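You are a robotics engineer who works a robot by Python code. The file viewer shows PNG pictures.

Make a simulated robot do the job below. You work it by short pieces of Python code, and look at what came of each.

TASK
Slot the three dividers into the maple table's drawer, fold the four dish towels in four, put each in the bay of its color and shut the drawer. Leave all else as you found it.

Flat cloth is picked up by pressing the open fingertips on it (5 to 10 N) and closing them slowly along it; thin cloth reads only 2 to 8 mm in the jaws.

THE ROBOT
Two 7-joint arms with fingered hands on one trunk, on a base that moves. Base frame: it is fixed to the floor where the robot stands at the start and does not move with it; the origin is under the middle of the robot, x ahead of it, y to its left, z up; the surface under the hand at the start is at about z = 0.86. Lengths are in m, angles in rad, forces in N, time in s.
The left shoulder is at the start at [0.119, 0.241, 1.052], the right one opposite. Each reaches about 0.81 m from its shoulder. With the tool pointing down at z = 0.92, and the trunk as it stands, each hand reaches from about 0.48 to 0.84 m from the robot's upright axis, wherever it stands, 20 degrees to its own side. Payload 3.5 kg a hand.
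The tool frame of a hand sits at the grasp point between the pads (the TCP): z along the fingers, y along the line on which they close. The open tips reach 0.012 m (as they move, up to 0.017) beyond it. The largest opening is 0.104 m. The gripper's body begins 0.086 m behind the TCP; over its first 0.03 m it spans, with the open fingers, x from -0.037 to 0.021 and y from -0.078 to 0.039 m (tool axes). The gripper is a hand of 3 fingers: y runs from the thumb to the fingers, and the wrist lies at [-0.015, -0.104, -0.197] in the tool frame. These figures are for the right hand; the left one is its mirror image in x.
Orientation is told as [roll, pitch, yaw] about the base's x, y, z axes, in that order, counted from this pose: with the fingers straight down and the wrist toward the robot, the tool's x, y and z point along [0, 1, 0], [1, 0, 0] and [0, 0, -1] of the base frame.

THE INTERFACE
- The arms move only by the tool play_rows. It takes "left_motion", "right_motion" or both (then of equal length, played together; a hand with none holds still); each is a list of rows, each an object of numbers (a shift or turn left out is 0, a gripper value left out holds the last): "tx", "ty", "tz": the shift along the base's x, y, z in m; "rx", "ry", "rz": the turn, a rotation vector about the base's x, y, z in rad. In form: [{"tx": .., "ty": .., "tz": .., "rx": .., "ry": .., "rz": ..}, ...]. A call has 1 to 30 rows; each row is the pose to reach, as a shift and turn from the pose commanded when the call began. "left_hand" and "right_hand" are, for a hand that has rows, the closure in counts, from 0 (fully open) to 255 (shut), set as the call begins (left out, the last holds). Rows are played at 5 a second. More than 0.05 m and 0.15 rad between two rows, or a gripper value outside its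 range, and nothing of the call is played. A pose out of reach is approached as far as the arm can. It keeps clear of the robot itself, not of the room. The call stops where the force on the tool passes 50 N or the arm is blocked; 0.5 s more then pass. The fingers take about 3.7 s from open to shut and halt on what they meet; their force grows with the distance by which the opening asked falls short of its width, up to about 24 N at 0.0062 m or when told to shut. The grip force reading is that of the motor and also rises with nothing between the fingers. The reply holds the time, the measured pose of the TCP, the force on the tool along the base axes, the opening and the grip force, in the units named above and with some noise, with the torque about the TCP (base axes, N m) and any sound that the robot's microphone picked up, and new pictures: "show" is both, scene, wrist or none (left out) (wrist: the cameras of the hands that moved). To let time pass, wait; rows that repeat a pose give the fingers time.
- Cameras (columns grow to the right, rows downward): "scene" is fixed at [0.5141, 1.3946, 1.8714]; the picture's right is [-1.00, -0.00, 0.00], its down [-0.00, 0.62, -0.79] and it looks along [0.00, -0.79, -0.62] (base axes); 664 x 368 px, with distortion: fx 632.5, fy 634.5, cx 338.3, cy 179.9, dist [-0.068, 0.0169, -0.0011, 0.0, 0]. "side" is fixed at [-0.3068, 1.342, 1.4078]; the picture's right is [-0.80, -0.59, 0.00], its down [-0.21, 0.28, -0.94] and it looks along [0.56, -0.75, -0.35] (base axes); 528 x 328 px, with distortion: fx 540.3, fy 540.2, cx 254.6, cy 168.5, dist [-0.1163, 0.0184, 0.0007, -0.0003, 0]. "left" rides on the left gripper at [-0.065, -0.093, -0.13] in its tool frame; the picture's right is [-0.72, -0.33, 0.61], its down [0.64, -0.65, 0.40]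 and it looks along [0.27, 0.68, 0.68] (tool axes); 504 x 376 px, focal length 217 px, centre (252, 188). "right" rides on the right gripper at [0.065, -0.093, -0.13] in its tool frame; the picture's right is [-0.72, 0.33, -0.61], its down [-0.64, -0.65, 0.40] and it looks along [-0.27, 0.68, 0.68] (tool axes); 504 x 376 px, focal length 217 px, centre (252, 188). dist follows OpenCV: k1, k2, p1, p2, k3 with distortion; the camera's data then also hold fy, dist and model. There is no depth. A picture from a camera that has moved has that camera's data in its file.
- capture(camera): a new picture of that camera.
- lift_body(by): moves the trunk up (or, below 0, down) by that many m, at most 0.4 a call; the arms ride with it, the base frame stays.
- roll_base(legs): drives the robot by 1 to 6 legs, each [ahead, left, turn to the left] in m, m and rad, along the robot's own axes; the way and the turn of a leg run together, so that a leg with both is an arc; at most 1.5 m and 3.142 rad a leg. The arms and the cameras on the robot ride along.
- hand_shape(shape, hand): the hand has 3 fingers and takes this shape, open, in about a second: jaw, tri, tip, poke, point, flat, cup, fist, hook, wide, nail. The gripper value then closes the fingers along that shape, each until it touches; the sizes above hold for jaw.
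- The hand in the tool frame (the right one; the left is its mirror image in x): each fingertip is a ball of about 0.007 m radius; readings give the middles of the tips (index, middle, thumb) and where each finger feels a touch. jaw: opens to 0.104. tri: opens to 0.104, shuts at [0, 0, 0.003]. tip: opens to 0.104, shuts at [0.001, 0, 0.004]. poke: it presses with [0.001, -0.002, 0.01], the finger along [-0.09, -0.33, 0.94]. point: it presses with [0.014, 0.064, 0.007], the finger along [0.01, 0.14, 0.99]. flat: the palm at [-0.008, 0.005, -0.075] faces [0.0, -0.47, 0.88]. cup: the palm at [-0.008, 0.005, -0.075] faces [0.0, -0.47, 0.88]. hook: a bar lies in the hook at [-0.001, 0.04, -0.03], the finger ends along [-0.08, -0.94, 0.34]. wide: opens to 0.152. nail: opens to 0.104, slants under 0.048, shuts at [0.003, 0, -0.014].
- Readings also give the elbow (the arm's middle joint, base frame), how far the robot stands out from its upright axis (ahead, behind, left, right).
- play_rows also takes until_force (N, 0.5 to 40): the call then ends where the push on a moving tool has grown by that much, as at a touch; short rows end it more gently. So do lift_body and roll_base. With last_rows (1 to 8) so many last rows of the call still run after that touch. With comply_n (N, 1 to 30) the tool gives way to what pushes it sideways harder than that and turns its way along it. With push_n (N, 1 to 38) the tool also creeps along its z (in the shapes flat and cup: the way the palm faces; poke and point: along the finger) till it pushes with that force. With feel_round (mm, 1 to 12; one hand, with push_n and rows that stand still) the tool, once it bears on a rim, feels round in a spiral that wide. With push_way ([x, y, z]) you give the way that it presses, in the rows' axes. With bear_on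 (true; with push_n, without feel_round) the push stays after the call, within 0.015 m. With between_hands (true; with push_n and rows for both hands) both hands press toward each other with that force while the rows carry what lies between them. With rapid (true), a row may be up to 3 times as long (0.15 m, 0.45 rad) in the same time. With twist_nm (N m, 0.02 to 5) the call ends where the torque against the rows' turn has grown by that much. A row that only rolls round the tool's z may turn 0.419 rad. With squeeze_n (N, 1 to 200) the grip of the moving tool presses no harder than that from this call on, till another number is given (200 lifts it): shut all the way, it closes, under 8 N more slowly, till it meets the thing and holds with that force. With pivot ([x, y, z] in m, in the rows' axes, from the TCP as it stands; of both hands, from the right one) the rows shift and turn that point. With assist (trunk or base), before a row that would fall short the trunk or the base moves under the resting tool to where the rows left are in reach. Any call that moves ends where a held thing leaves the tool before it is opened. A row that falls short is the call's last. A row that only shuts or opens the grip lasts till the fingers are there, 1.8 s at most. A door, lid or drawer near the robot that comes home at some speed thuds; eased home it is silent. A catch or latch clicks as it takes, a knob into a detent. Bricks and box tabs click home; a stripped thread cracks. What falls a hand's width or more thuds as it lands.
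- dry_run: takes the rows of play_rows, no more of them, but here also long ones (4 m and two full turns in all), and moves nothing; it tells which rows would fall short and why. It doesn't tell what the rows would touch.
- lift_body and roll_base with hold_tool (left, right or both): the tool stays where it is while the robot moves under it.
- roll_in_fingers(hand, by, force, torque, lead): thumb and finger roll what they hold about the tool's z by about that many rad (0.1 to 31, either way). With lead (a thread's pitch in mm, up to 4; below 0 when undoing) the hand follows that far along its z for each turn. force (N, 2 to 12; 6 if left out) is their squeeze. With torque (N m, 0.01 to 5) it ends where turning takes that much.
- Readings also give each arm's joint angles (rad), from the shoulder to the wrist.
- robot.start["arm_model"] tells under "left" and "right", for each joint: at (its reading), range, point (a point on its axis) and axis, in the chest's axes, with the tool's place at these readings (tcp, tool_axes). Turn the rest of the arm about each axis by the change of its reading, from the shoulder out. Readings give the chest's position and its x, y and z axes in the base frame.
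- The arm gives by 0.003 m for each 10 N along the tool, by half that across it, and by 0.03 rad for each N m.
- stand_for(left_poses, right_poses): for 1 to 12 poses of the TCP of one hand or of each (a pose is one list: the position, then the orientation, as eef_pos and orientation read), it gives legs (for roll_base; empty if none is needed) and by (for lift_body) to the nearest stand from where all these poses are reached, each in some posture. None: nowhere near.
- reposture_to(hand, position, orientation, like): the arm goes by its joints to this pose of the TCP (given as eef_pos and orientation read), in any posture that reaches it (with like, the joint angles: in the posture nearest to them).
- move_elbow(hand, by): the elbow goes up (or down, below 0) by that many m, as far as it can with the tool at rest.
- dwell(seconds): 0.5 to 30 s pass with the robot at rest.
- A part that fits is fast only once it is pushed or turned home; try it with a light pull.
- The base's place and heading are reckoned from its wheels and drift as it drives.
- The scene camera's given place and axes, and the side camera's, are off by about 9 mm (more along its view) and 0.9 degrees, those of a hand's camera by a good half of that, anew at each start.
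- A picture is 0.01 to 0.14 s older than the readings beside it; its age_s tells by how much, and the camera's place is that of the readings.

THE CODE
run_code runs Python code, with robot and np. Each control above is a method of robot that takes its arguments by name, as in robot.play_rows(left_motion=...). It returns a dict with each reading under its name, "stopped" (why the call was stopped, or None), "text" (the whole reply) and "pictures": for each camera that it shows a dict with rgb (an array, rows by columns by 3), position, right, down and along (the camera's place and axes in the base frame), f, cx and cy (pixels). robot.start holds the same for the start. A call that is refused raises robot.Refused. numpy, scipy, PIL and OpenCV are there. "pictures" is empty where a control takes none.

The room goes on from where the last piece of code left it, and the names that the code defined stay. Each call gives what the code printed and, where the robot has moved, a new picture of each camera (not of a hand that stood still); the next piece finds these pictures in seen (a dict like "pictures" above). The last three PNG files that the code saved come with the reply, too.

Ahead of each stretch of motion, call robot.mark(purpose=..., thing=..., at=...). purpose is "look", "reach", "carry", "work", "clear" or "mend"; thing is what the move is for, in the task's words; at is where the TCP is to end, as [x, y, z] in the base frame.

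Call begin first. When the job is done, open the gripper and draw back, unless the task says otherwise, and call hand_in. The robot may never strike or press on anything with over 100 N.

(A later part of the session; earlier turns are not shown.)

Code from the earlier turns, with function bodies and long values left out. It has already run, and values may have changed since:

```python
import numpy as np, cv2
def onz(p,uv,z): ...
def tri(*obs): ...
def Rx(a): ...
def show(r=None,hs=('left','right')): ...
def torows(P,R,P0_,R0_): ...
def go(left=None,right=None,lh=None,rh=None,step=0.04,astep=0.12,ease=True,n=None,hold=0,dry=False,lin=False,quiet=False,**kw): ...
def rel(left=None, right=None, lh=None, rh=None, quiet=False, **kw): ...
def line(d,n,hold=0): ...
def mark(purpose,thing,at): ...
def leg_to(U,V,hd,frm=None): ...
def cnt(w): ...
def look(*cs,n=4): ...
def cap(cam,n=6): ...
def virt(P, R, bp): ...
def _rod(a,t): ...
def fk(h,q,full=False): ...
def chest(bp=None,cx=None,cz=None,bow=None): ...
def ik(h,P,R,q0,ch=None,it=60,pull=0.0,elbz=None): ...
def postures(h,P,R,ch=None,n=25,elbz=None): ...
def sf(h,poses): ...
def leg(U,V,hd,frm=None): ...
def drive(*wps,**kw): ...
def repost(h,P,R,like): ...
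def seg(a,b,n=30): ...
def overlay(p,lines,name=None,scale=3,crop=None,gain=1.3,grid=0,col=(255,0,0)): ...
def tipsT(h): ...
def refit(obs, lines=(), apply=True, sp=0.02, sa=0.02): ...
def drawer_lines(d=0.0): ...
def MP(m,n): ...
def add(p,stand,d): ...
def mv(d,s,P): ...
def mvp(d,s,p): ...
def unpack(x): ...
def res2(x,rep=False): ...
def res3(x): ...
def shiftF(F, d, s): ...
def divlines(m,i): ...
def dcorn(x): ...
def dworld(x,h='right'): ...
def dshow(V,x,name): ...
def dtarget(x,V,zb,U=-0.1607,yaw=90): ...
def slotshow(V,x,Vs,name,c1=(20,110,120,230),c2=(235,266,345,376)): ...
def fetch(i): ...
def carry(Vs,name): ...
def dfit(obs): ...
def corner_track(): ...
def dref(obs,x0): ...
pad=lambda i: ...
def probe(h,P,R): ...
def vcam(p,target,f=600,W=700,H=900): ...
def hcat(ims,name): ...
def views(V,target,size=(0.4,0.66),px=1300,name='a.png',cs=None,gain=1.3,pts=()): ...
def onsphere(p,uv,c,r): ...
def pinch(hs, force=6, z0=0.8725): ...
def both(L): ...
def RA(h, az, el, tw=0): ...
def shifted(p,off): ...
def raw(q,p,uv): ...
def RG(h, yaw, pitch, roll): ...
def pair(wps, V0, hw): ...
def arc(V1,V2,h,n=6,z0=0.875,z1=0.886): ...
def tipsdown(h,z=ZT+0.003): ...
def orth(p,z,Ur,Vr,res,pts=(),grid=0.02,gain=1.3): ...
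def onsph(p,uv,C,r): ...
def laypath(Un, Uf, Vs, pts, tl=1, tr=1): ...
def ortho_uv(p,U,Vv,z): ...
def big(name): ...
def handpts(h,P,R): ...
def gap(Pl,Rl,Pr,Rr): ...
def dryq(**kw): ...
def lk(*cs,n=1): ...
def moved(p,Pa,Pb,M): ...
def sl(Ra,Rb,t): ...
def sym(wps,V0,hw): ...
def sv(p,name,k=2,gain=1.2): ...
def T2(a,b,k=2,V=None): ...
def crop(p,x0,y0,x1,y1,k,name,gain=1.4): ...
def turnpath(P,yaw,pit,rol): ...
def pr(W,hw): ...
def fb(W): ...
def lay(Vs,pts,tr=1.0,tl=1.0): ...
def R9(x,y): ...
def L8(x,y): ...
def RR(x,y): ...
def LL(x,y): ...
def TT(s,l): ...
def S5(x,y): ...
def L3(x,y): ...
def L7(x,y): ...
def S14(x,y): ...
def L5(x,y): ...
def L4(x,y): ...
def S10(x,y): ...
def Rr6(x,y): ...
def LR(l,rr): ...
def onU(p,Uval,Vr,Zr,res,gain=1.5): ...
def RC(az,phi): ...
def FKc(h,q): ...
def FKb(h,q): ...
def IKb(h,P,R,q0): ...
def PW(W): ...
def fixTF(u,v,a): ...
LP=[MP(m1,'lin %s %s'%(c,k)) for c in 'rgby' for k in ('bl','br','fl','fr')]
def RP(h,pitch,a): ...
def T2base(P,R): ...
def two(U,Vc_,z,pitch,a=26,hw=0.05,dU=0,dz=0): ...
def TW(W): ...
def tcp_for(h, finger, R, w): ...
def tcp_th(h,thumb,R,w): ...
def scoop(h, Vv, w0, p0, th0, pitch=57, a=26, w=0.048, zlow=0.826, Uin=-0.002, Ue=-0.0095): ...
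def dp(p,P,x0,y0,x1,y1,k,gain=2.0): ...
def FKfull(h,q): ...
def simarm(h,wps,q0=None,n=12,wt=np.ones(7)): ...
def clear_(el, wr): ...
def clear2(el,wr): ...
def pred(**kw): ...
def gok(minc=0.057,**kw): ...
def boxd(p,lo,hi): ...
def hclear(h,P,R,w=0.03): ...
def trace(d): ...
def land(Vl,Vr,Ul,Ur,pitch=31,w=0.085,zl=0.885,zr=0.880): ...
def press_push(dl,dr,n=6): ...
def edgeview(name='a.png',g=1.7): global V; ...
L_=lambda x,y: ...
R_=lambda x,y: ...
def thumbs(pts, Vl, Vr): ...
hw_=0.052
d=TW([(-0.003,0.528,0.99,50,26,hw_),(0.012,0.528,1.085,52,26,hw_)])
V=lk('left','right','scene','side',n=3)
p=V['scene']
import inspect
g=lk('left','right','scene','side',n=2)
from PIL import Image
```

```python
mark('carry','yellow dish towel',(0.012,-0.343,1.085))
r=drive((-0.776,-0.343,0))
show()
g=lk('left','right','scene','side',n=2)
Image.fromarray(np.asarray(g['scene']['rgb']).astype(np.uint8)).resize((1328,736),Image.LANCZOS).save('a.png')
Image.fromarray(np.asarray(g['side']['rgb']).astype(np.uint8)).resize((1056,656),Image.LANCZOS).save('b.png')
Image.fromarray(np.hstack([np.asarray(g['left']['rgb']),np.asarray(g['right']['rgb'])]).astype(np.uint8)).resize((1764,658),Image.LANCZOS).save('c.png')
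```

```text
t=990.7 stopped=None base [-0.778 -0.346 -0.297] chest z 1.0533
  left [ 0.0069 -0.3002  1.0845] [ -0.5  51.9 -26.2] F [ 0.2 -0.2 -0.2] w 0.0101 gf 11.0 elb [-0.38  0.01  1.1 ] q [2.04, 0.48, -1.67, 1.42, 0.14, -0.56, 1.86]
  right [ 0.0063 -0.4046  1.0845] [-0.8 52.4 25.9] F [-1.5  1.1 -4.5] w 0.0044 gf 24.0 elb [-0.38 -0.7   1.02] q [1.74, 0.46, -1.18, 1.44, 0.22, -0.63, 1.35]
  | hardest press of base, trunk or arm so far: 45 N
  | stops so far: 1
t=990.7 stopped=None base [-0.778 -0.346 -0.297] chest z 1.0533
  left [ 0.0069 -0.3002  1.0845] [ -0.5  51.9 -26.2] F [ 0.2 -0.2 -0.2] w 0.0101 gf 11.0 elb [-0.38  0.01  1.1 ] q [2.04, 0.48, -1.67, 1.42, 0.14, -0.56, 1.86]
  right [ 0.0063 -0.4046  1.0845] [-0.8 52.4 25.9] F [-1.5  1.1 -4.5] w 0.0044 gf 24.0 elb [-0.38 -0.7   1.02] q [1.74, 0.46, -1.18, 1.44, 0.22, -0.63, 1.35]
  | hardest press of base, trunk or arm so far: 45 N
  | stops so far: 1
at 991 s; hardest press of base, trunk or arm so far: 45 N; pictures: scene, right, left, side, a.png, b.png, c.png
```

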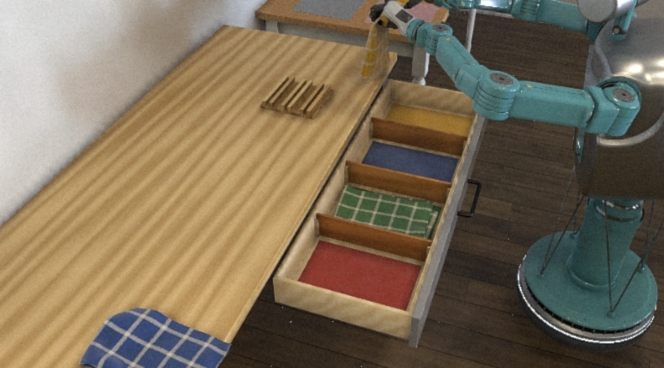

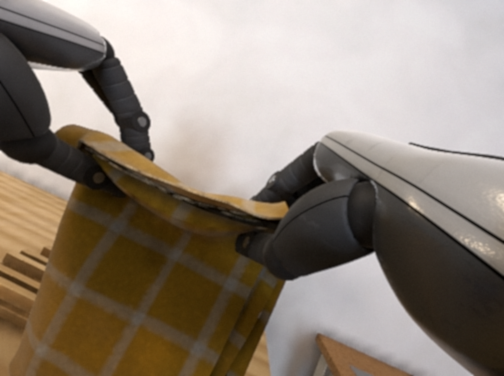

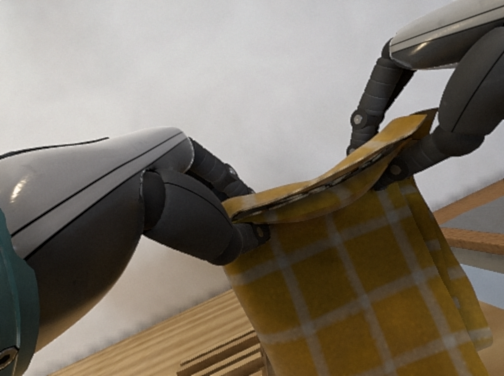

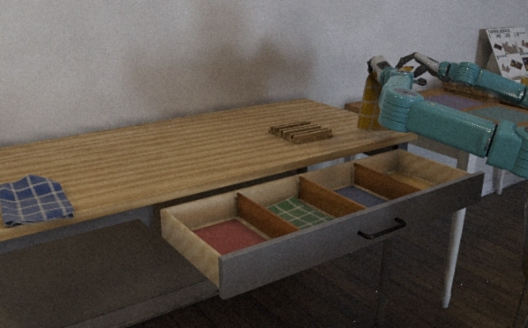

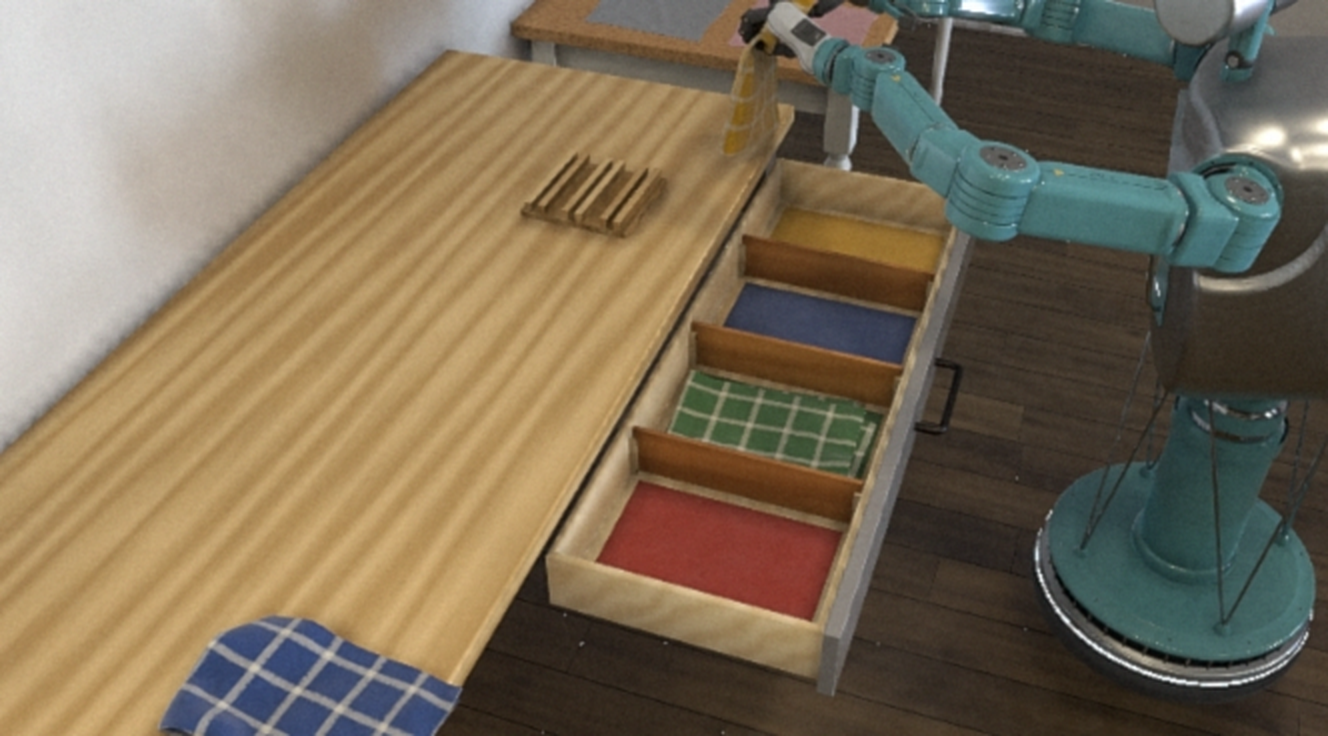

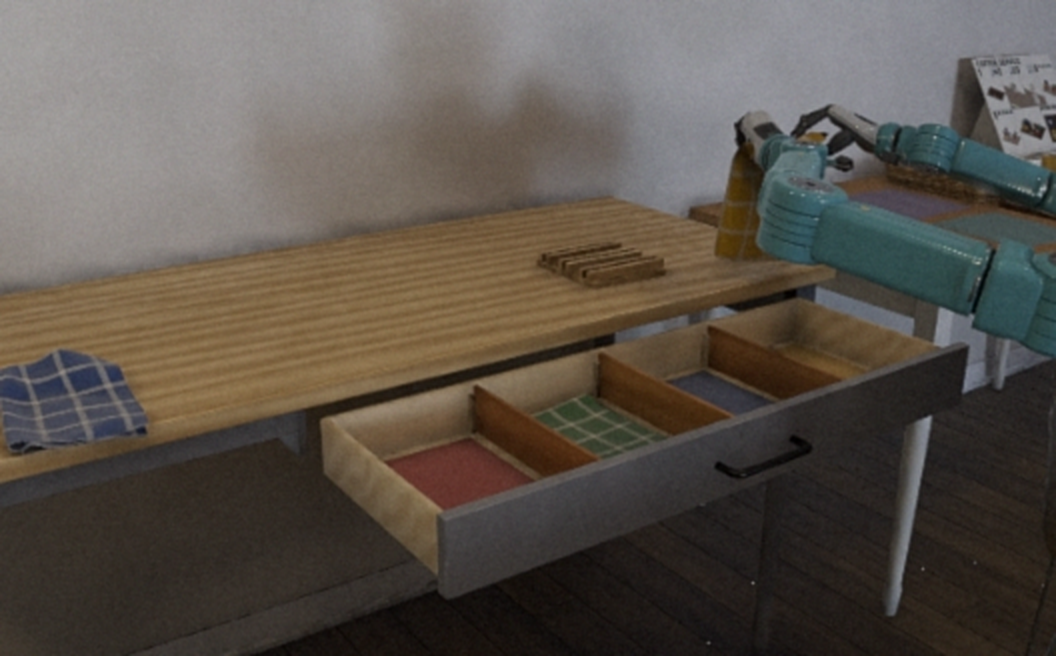

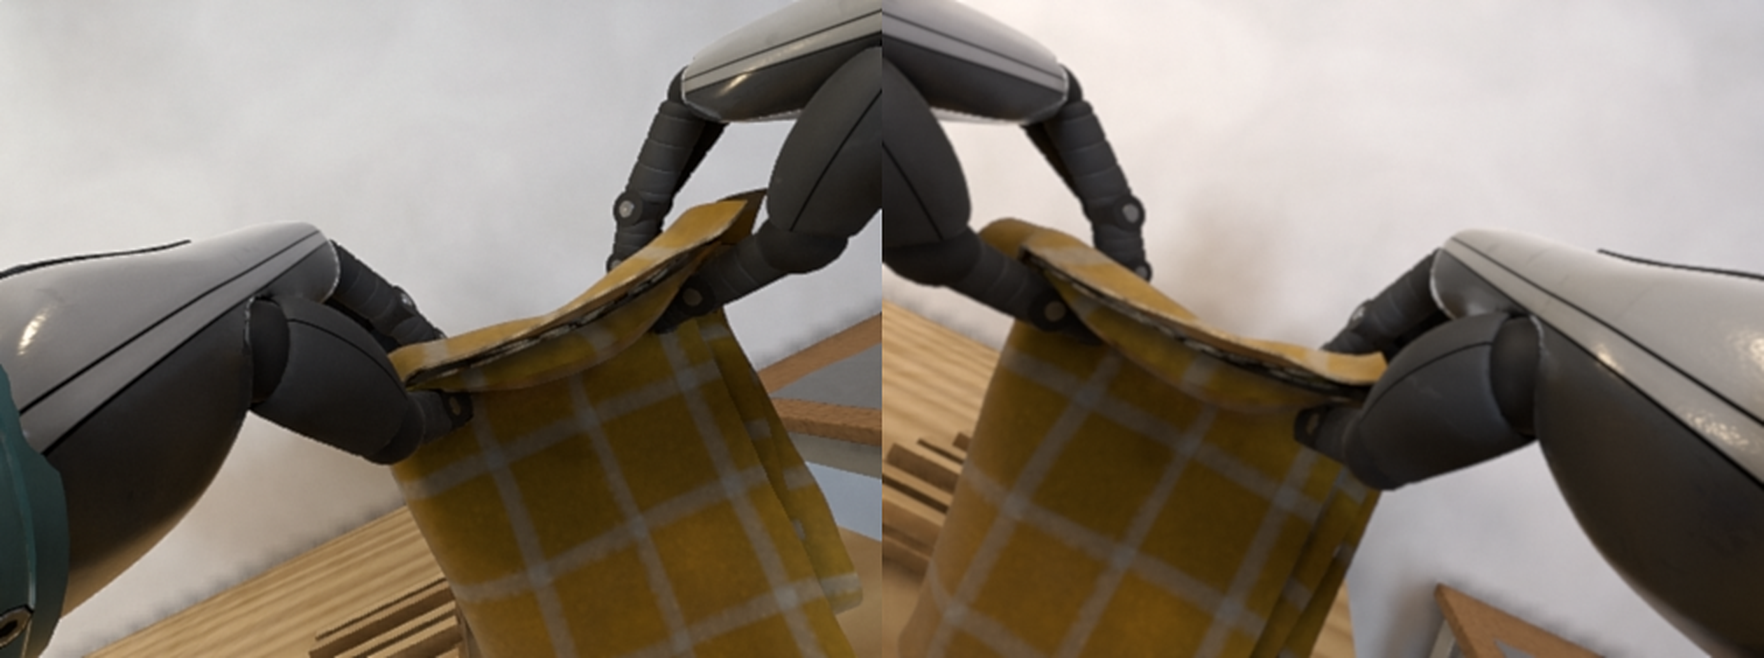

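```python
Vc=-0.345; hw=0.052
mark('carry','yellow dish towel',(-0.05,Vc,0.95))
d=TW([(0.026,Vc,1.047,52,26,hw),(0.0,Vc,1.017,52,26,hw),(-0.05,Vc,0.95,50,26,hw)])
r=gok(**d)
g=lk('left','right','scene','side',n=2)
Image.fromarray(np.asarray(g['scene']['rgb']).astype(np.uint8)[0:200,300:600]).resize((1200,800),Image.LANCZOS).save('a.png')
Image.fromarray(np.asarray(g['side']['rgb']).astype(np.uint8)[40:240,280:528]).resize((992,800),Image.LANCZOS).save('b.png')
Image.fromarray(np.hstack([np.asarray(g['left']['rgb']),np.asarray(g['right']['rgb'])]).astype(np.uint8)).resize((1764,658),Image.LANCZOS).save('c.png')
```

```text
pred {'left': (np.float64(0.164), [-0.39, 0.04, 1.01], [1.72, 0.61, -1.61, 1.72, -0.23, -0.77, 2.0]), 'right': (np.float64(0.161), [-0.41, -0.72, 0.93], [1.36, 0.53, -1.12, 1.71, -0.13, -0.7, 1.51])}
t=993.1 stopped=None base [-0.778 -0.346 -0.297] chest z 1.0537
  left [-0.05   -0.2932  0.9499] [  0.2  50.  -26.3] F [-0.2  0.   0.6] w 0.0082 gf 10.9 elb [-0.39  0.04  1.01] q [1.71, 0.61, -1.6, 1.72, -0.23, -0.76, 1.99]
  right [-0.0504 -0.3965  0.9502] [-0.2 50.1 26. ] F [-1.3  0.2 -3.9] w 0.0044 gf 24.0 elb [-0.41 -0.72  0.93] q [1.36, 0.52, -1.11, 1.7, -0.14, -0.7, 1.5]
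  | left joints allow a turn about the tool's z of: [5.76, -3.142]
  | right joints allow a turn about the tool's z of: [3.142, -5.76]
  | hardest press of base, trunk or arm so far: 45 N
  | stops so far: 1
at 993 s; hardest press of base, trunk or arm so far: 45 N; pictures: scene, right, left, side, a.png, b.png, c.png
```

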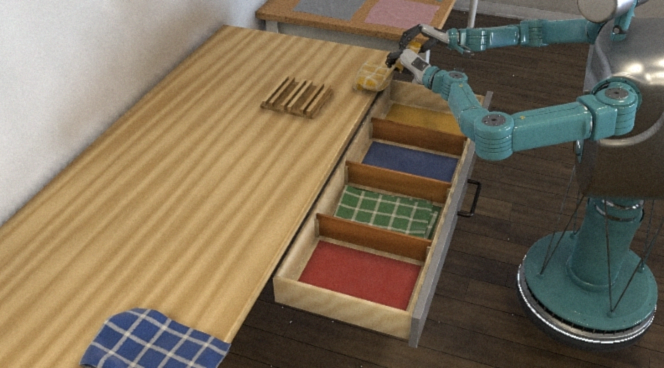

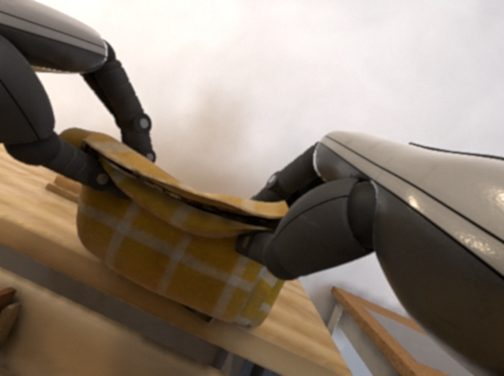

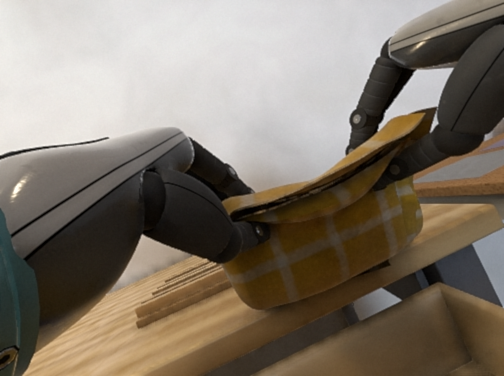

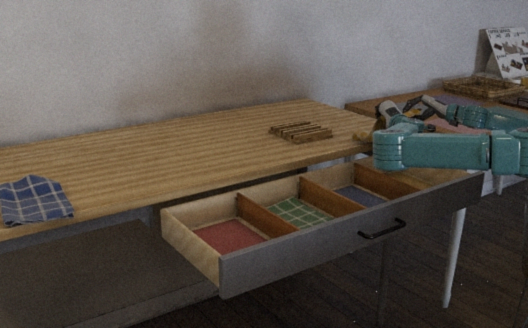

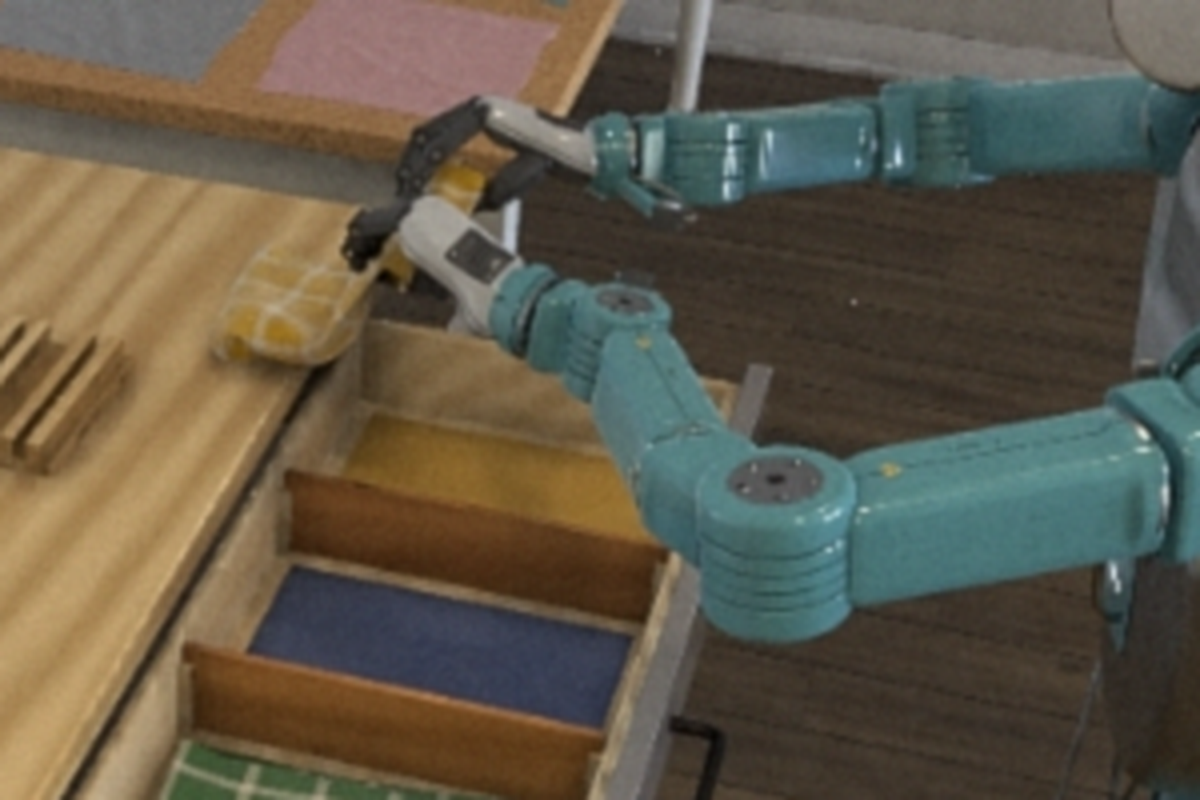

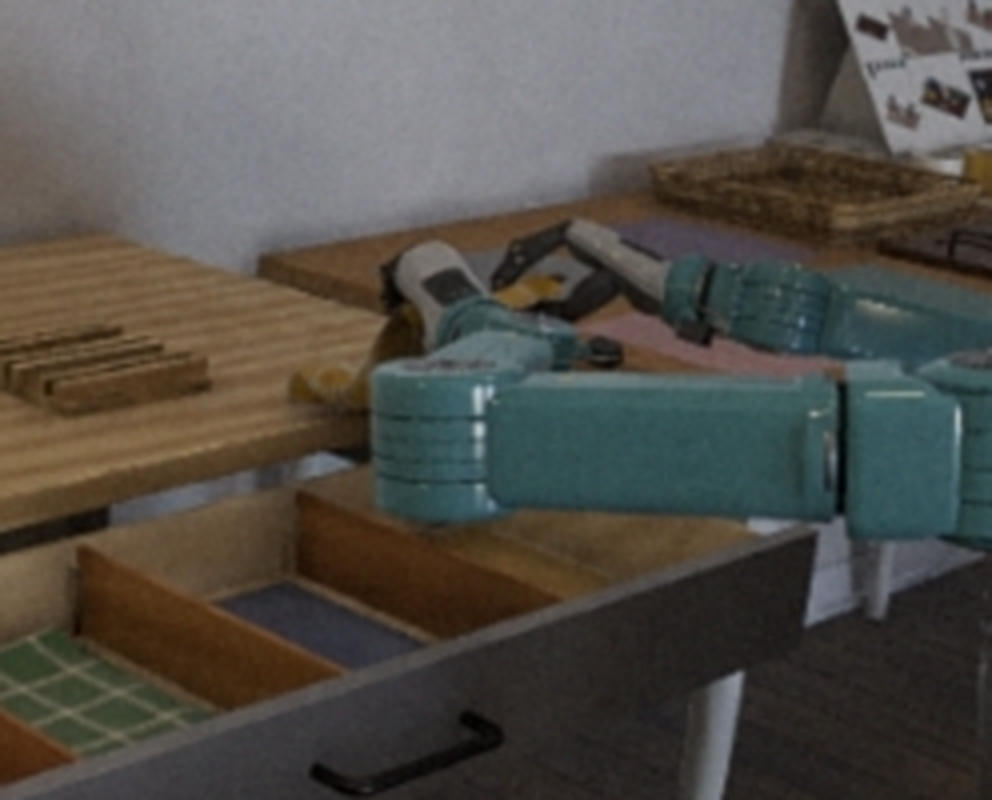

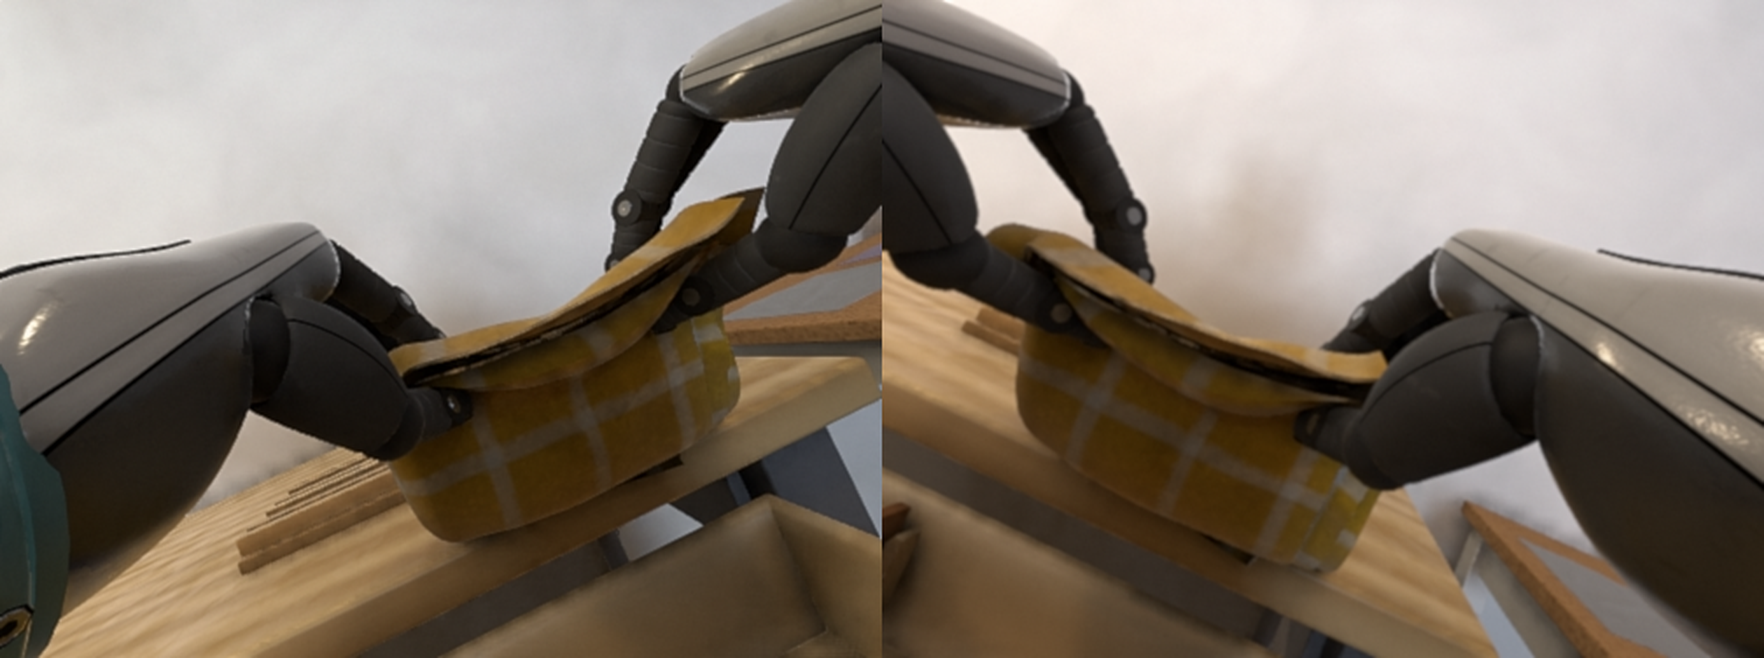

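```python
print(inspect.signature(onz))
pts=[np.array([-0.010,-0.228,0.808]),np.array([-0.010,-0.464,0.808]),np.array([0.002,-0.476,0.808]),np.array([0,-0.557,0.859]),np.array([0,-0.45,0.859]),np.array([0,-0.25,0.859]),np.array([0,-0.2,0.859]),np.array([-0.010,-0.35,0.808]),np.array([-0.06,-0.464,0.808]),np.array([-0.04,-0.228,0.808])]+LP
a=dp(g['left'],pts,264,176,504,376,4,gain=1.8)
b=dp(g['right'],pts,0,176,240,376,4,gain=1.8)
hcat([a,b],'a.png')
```

```text
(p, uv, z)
at 993 s; hardest press of base, trunk or arm so far: 45 N; pictures: a.png
```

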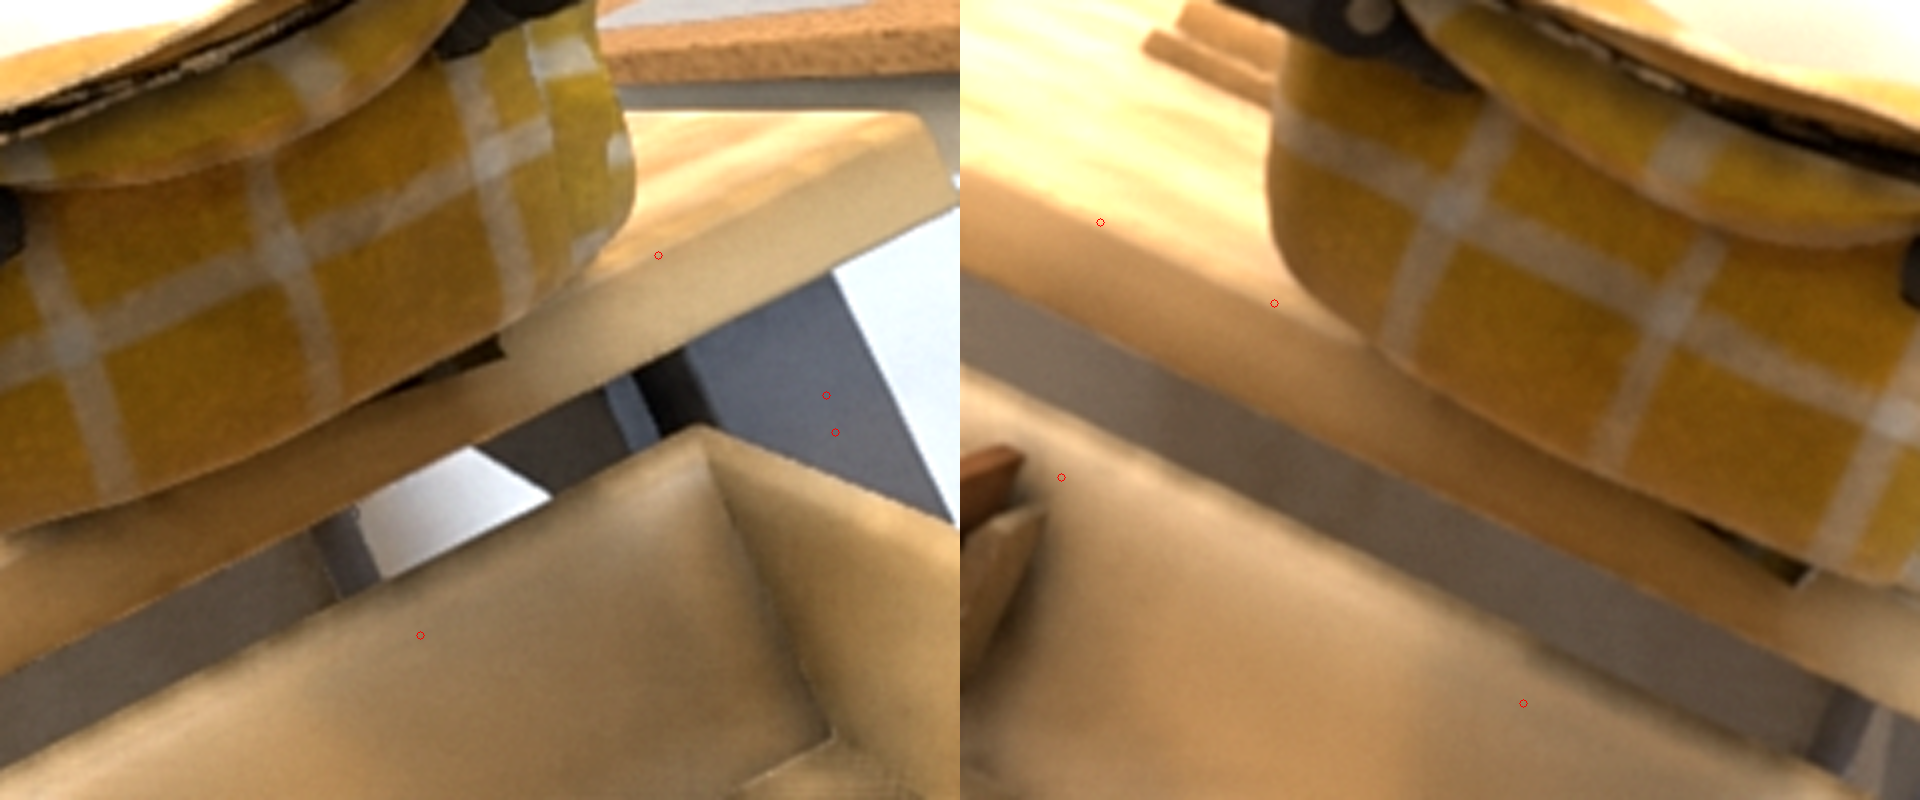

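```python
L=g['left'];R_=g['right']
print('inner top corner',onz(L,(264+708/4,176+455/4),0.808))
print('outer top corner',onz(L,(264+700/4,176+424/4),0.808))
print('inner bottom corner',onz(L,(264+835/4,176+738/4),0.7385))
print('table corner',onz(L,(264+918/4,176+113/4),0.859))
print('table edge bottom',onz(L,(264+0/4,176+675/4),0.83),onz(L,(264+830/4,176+272/4),0.83))
print('back wall outer top',onz(L,(264+0/4,176+768/4),0.808),onz(R_,(0,176+368/4),0.808),onz(R_,((1850-960)/4,176+780/4),0.808))
print('divider end',onz(R_,((1005-960)/4,176+446/4),0.808),onz(R_,((1025-960)/4,176+457/4),0.808),onz(R_,(0,176+468/4),0.808))
S=g['scene']
print('scene: inner top corner',onz(S,(300+364/4,322/4),0.808),'bottom',onz(S,(300+362/4,402/4),0.7385),'liner',onz(S,(300+374/4,414/4),0.7385), 'div end',onz(S,(300+287/4,471/4),0.808))
print('dark corner', tri(L,(264+503/4,176+355/4),R_,((1797-960)/4,176+586/4)) if True else '')
```

```text
inner top corner [ 0.0005 -0.4398  0.808 ]
outer top corner [ 0.0117 -0.4489  0.808 ]
inner bottom corner [-0.0043 -0.4351  0.7385]
table corner [ 0.0083 -0.5397  0.859 ]
table edge bottom [ 0.0077 -0.2529  0.83  ] [ 0.0102 -0.4989  0.83  ]
back wall outer top [ 0.01   -0.2435  0.808 ] [ 0.0059 -0.1785  0.808 ] [ 0.0115 -0.428   0.808 ]
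divider end [-0.0094 -0.2122  0.808 ] [-0.0097 -0.2181  0.808 ] [-0.0199 -0.2143  0.808 ]
scene: inner top corner [-0.0105 -0.4588  0.808 ] bottom [-0.0156 -0.4475  0.7385] liner [-0.0302 -0.433   0.7385] div end [-0.0162 -0.227   0.808 ]
Traceback (most recent call last):
  File "code369", line 11, in <module>
    print('dark corner', tri(L,(264+503/4,176+355/4),R_,((1797-960)/4,176+586/4)) if True else '')
                         ~~~^^^^^^^^^^^^^^^^^^^^^^^^^^^^^^^^^^^^^^^^^^^^^^^^^^^^^
ValueError: too many values to unpack (expected 2)
at 993 s; hardest press of base, trunk or arm so far: 45 N; pictures: none, as the robot has not moved
```

```python
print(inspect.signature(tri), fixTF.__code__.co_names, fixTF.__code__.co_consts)
fixTF(0.005,0.015,0.55)
g=lk('left','right','scene','side',n=2)
L=g['left'];R_=g['right'];S=g['scene']
print('inner top corner',onz(L,(264+708/4,176+455/4),0.808))
print('table corner',onz(L,(264+918/4,176+113/4),0.859))
print('table edge bottom',onz(L,(264+0/4,176+675/4),0.83),onz(L,(264+830/4,176+272/4),0.83))
print('divider end',onz(R_,((1005-960)/4,176+446/4),0.808),onz(R_,((1025-960)/4,176+457/4),0.808))
print('scene: inner top corner',onz(S,(300+364/4,322/4),0.808),'div end',onz(S,(300+287/4,471/4),0.808))
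show()
```

```text
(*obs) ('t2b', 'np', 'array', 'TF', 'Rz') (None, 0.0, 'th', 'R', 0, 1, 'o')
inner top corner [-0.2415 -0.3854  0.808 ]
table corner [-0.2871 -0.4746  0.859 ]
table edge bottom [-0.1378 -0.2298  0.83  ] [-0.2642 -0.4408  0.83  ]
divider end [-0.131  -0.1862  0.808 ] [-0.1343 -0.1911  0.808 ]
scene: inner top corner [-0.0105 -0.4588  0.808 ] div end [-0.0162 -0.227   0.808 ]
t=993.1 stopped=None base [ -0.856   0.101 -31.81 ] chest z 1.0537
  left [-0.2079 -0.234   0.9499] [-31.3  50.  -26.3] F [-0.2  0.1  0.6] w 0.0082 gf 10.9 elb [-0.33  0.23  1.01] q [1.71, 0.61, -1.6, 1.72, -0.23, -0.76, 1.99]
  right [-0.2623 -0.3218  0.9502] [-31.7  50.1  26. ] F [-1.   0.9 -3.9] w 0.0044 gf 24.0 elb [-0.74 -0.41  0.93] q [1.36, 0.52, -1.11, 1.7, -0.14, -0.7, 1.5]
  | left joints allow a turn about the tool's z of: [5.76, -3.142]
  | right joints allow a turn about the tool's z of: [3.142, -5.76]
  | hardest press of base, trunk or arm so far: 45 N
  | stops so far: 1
at 993 s; hardest press of base, trunk or arm so far: 45 N; pictures: none, as the robot has not moved
```

```python
fixTF(0,0,-0.55+np.radians(0.55))
g=lk('left','right','scene','side',n=2)
L=g['left'];R_=g['right'];S=g['scene']
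print('inner top corner',onz(L,(264+708/4,176+455/4),0.808))
print('table corner',onz(L,(264+918/4,176+113/4),0.859))
print('table edge bottom',onz(L,(264+0/4,176+675/4),0.83),onz(L,(264+830/4,176+272/4),0.83))
print('divider end',onz(R_,((1005-960)/4,176+446/4),0.808),onz(R_,((1025-960)/4,176+457/4),0.808))
print('scene: inner top corner',onz(S,(300+364/4,322/4),0.808),'div end',onz(S,(300+287/4,471/4),0.808))
show()
print('dark corner', tri((L,(264+503/4,176+355/4)),(R_,((1797-960)/4,176+586/4))))
hcat([onU(L,-0.015,(-0.50,-0.20),(0.80,1.0),0.0004,gain=1.6),onU(R_,-0.015,(-0.50,-0.20),(0.80,1.0),0.0004,gain=1.6)],'a.png')
o=orth(S,0.865,(-0.1,0.16),(-0.5,-0.2),0.0004)
print(type(o))
hcat([o],'b.png')
```

```text
inner top corner [-0.0088 -0.4547  0.808 ]
table corner [-0.002  -0.5547  0.859 ]
table edge bottom [ 0.0001 -0.2679  0.83  ] [ 0.0002 -0.514   0.83  ]
divider end [-0.0165 -0.227   0.808 ] [-0.0169 -0.233   0.808 ]
scene: inner top corner [-0.0105 -0.4588  0.808 ] div end [-0.0162 -0.227   0.808 ]
t=993.1 stopped=None base [-0.786 -0.354 -0.847] chest z 1.0537
  left [-0.0579 -0.3076  0.9499] [ -0.3  50.  -26.3] F [-0.2  0.   0.6] w 0.0082 gf 10.9 elb [-0.4   0.03  1.01] q [1.71, 0.61, -1.6, 1.72, -0.23, -0.76, 1.99]
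  right [-0.0593 -0.4109  0.9502] [-0.7 50.1 26. ] F [-1.3  0.2 -3.9] w 0.0044 gf 24.0 elb [-0.42 -0.73  0.93] q [1.36, 0.52, -1.11, 1.7, -0.14, -0.7, 1.5]
  | left joints allow a turn about the tool's z of: [5.76, -3.142]
  | right joints allow a turn about the tool's z of: [3.142, -5.76]
  | hardest press of base, trunk or arm so far: 45 N
  | stops so far: 1
dark corner (array([-0.0191, -0.4119,  0.8572]), [0.5, 0.5])
<class 'numpy.ndarray'>
at 993 s; hardest press of base, trunk or arm so far: 45 N; pictures: a.png, b.png
```

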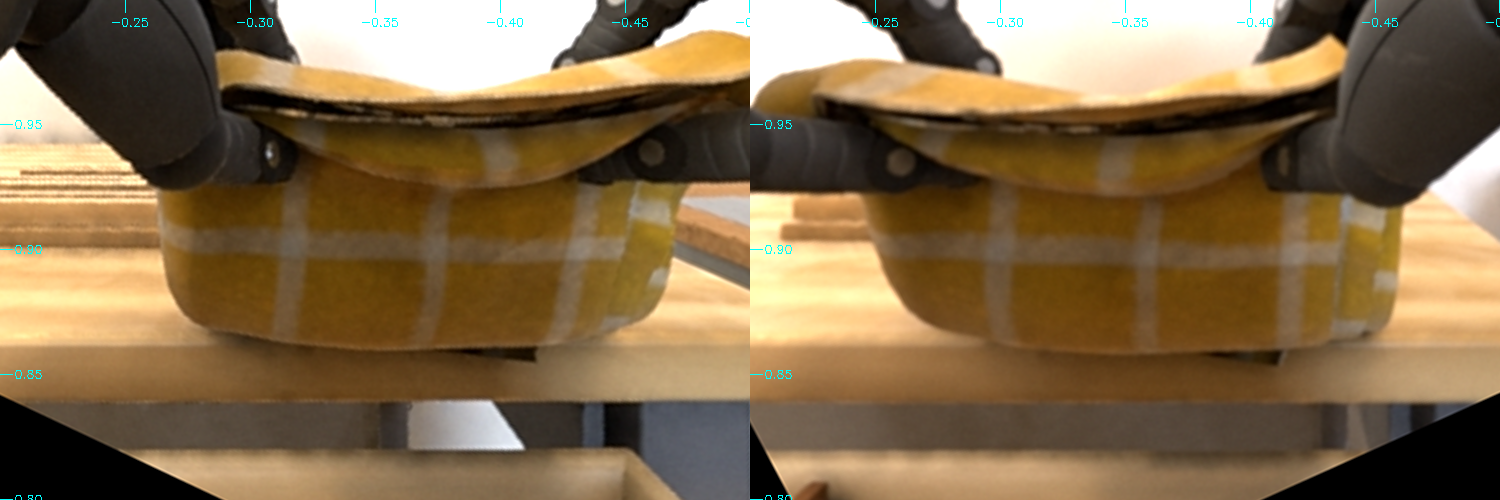

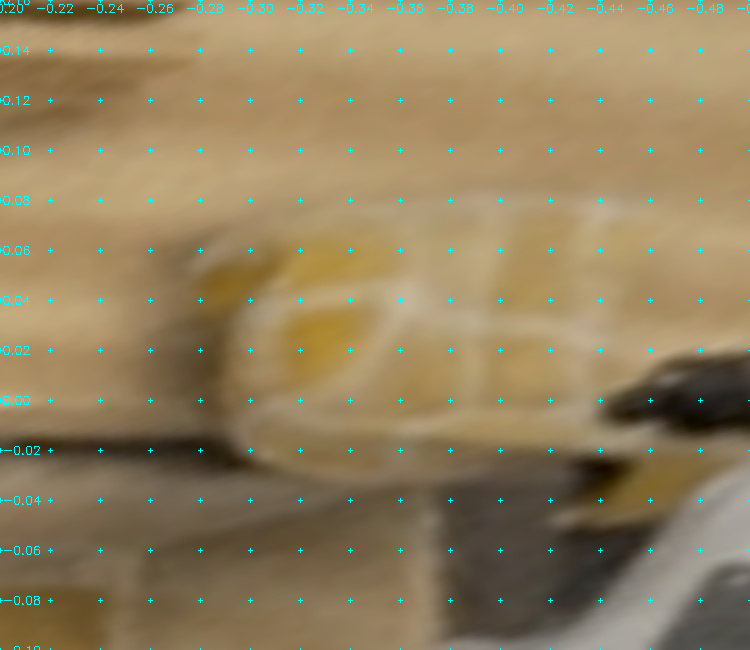

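```python
Vc=-0.341
mark('carry','yellow dish towel',(-0.105,Vc,0.905))
d=TW([(-0.08,Vc-0.004,0.935,48,26,hw),(-0.105,Vc,0.905,44,25,hw)])
r=gok(**d)
def views():
    global g
    g=lk('left','right','scene','side',n=2)
    Image.fromarray(np.asarray(g['scene']['rgb']).astype(np.uint8)[20:220,300:600]).resize((1200,800),Image.LANCZOS).save('a.png')
    im=np.hstack([np.asarray(g['left']['rgb']),np.asarray(g['right']['rgb'])]).astype(float)
    im=255*(im/255)**0.7
    Image.fromarray(im.astype(np.uint8)).resize((1966,733),Image.LANCZOS).save('c.png')
views()
```

```text
pred {'left': (np.float64(0.131), [-0.42, 0.06, 1.0], [1.67, 0.71, -1.64, 1.92, -0.18, -0.88, 1.97]), 'right': (np.float64(0.131), [-0.44, -0.73, 0.91], [1.28, 0.54, -1.16, 1.85, -0.12, -0.86, 1.5])}
t=994.3 stopped=None base [-0.786 -0.354 -0.847] chest z 1.0531
  left [-0.105  -0.2893  0.9045] [ -0.3  44.  -24.6] F [-0.3  0.   0.5] w 0.0082 gf 11.1 elb [-0.42  0.06  1.  ] q [1.68, 0.71, -1.66, 1.92, -0.18, -0.89, 1.98]
  right [-0.1047 -0.3927  0.9046] [ 0.2 44.  25.1] F [-0.9  1.  -3.4] w 0.0044 gf 24.0 elb [-0.44 -0.73  0.91] q [1.29, 0.54, -1.16, 1.85, -0.12, -0.85, 1.51]
  | left joints allow a turn about the tool's z of: [5.76, -2.269]
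  | right joints allow a turn about the tool's z of: [2.269, -5.76]
  | hardest press of base, trunk or arm so far: 45 N
  | stops so far: 1
at 996 s; hardest press of base, trunk or arm so far: 45 N; pictures: scene, right, left, side, a.png, c.png
```

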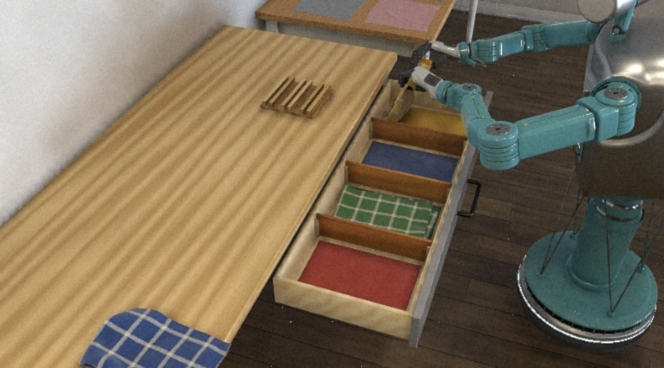

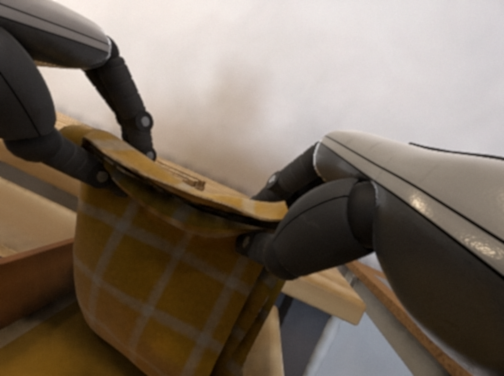

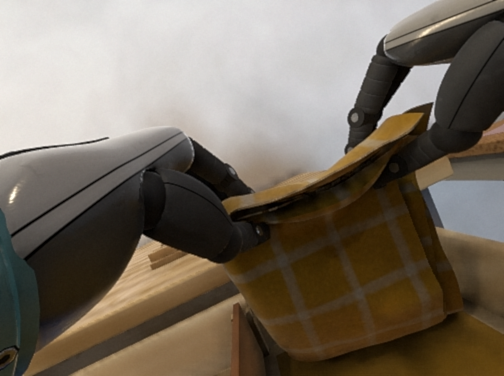

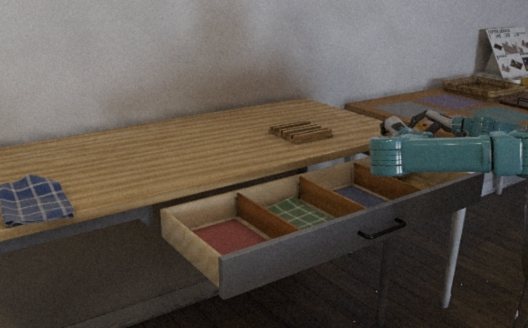

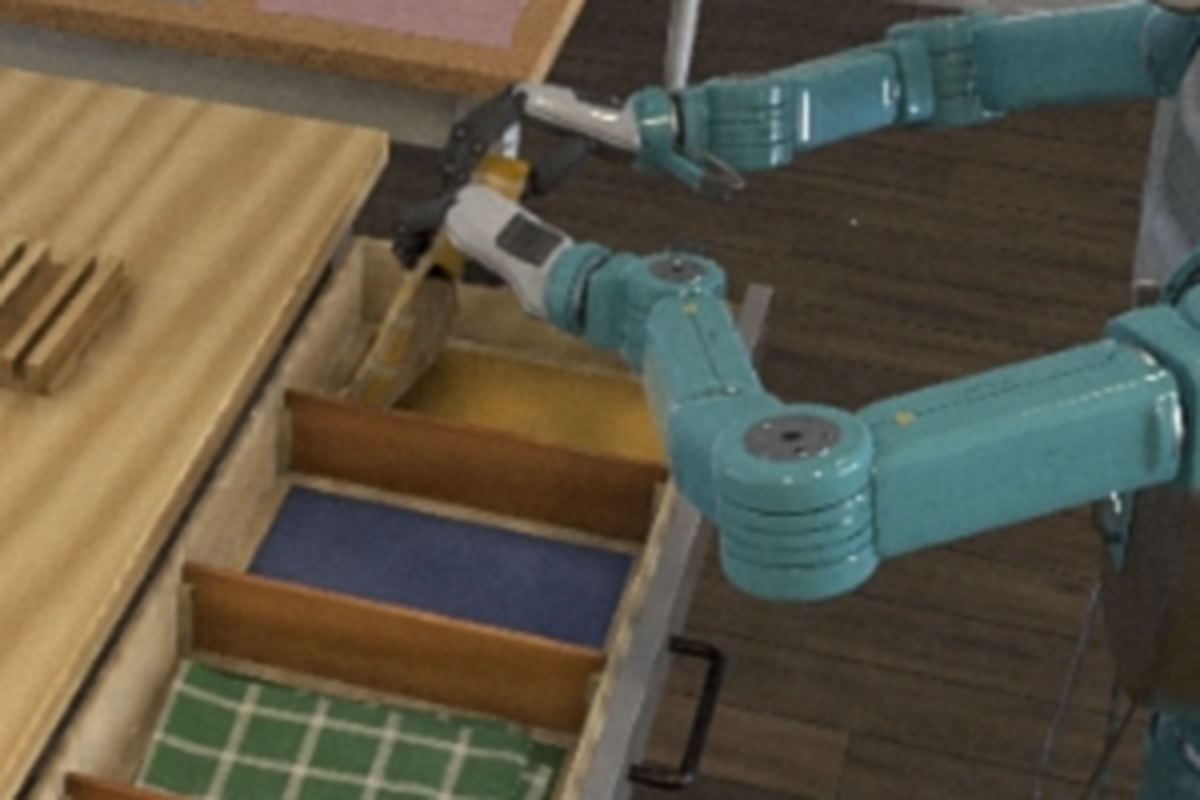

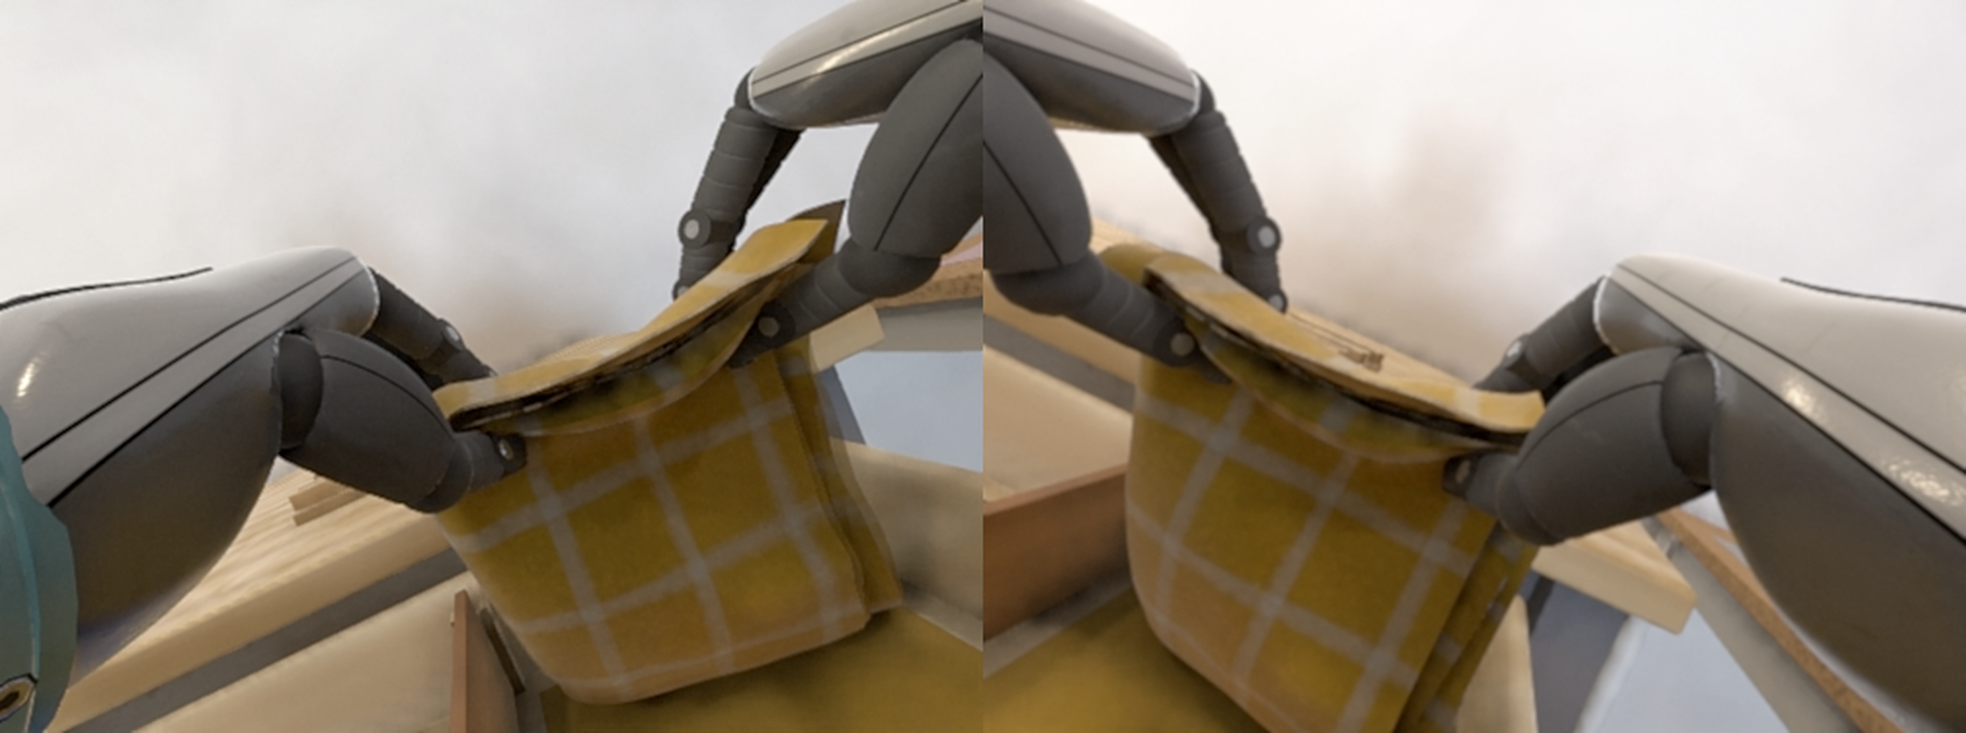

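```python
Vc=-0.342
W=[(-0.152,Vc,0.86,34,25,hw),(-0.192,Vc,0.818,22,25,hw),(-0.215,Vc,0.786,15,25,hw)]
d=TW(W)
for h in ('left','right'):
    for e in d[h]:
        try: print(h, np.round(e[0],3), hclear(h,e[0],e[1],0.03))
        except Exception as ex: print(ex, e)
```

```text
left [-0.152 -0.29   0.86 ] (np.float64(0.055), 2, 6)
left [-0.192 -0.29   0.818] (np.float64(0.033), 3, 6)
left [-0.215 -0.29   0.786] (np.float64(0.015), 3, 1)
right [-0.152 -0.394  0.86 ] (np.float64(0.055), 2, 8)
right [-0.192 -0.394  0.818] (np.float64(0.034), 3, 8)
right [-0.215 -0.394  0.786] (np.float64(0.015), 3, 1)
at 996 s; hardest press of base, trunk or arm so far: 45 N; pictures: none, as the robot has not moved
```

```python
mark('carry','yellow dish towel',(-0.215,Vc,0.786))
r=gok(**d)
views()
```

```text
pred {'left': (np.float64(0.102), [-0.43, 0.07, 0.99], [1.64, 0.76, -1.76, 2.12, 0.24, -0.99, 1.94]), 'right': (np.float64(0.103), [-0.46, -0.75, 0.89], [1.19, 0.62, -1.24, 2.06, 0.26, -1.12, 1.52])}
t=997.9 stopped=None base [-0.786 -0.354 -0.847] chest z 1.0531
  left [-0.2153 -0.2902  0.7864] [  0.1  14.9 -24.9] F [-0.3  0.2  0.6] w 0.0082 gf 10.3 elb [-0.43  0.07  0.99] q [1.63, 0.76, -1.75, 2.12, 0.24, -1.0, 1.93]
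  right [-0.2152 -0.3944  0.7864] [-0.2 14.6 24.8] F [-0.1  1.5 -1.5] w 0.0044 gf 24.3 elb [-0.46 -0.75  0.89] q [1.19, 0.61, -1.23, 2.06, 0.26, -1.13, 1.51]
  | left joints allow a turn about the tool's z of: [5.934, -1.92]
  | right joints allow a turn about the tool's z of: [1.92, -6.109]
  | hardest press of base, trunk or arm so far: 45 N
  | stops so far: 1
at 998 s; hardest press of base, trunk or arm so far: 45 N; pictures: scene, right, left, side, a.png, c.png
```

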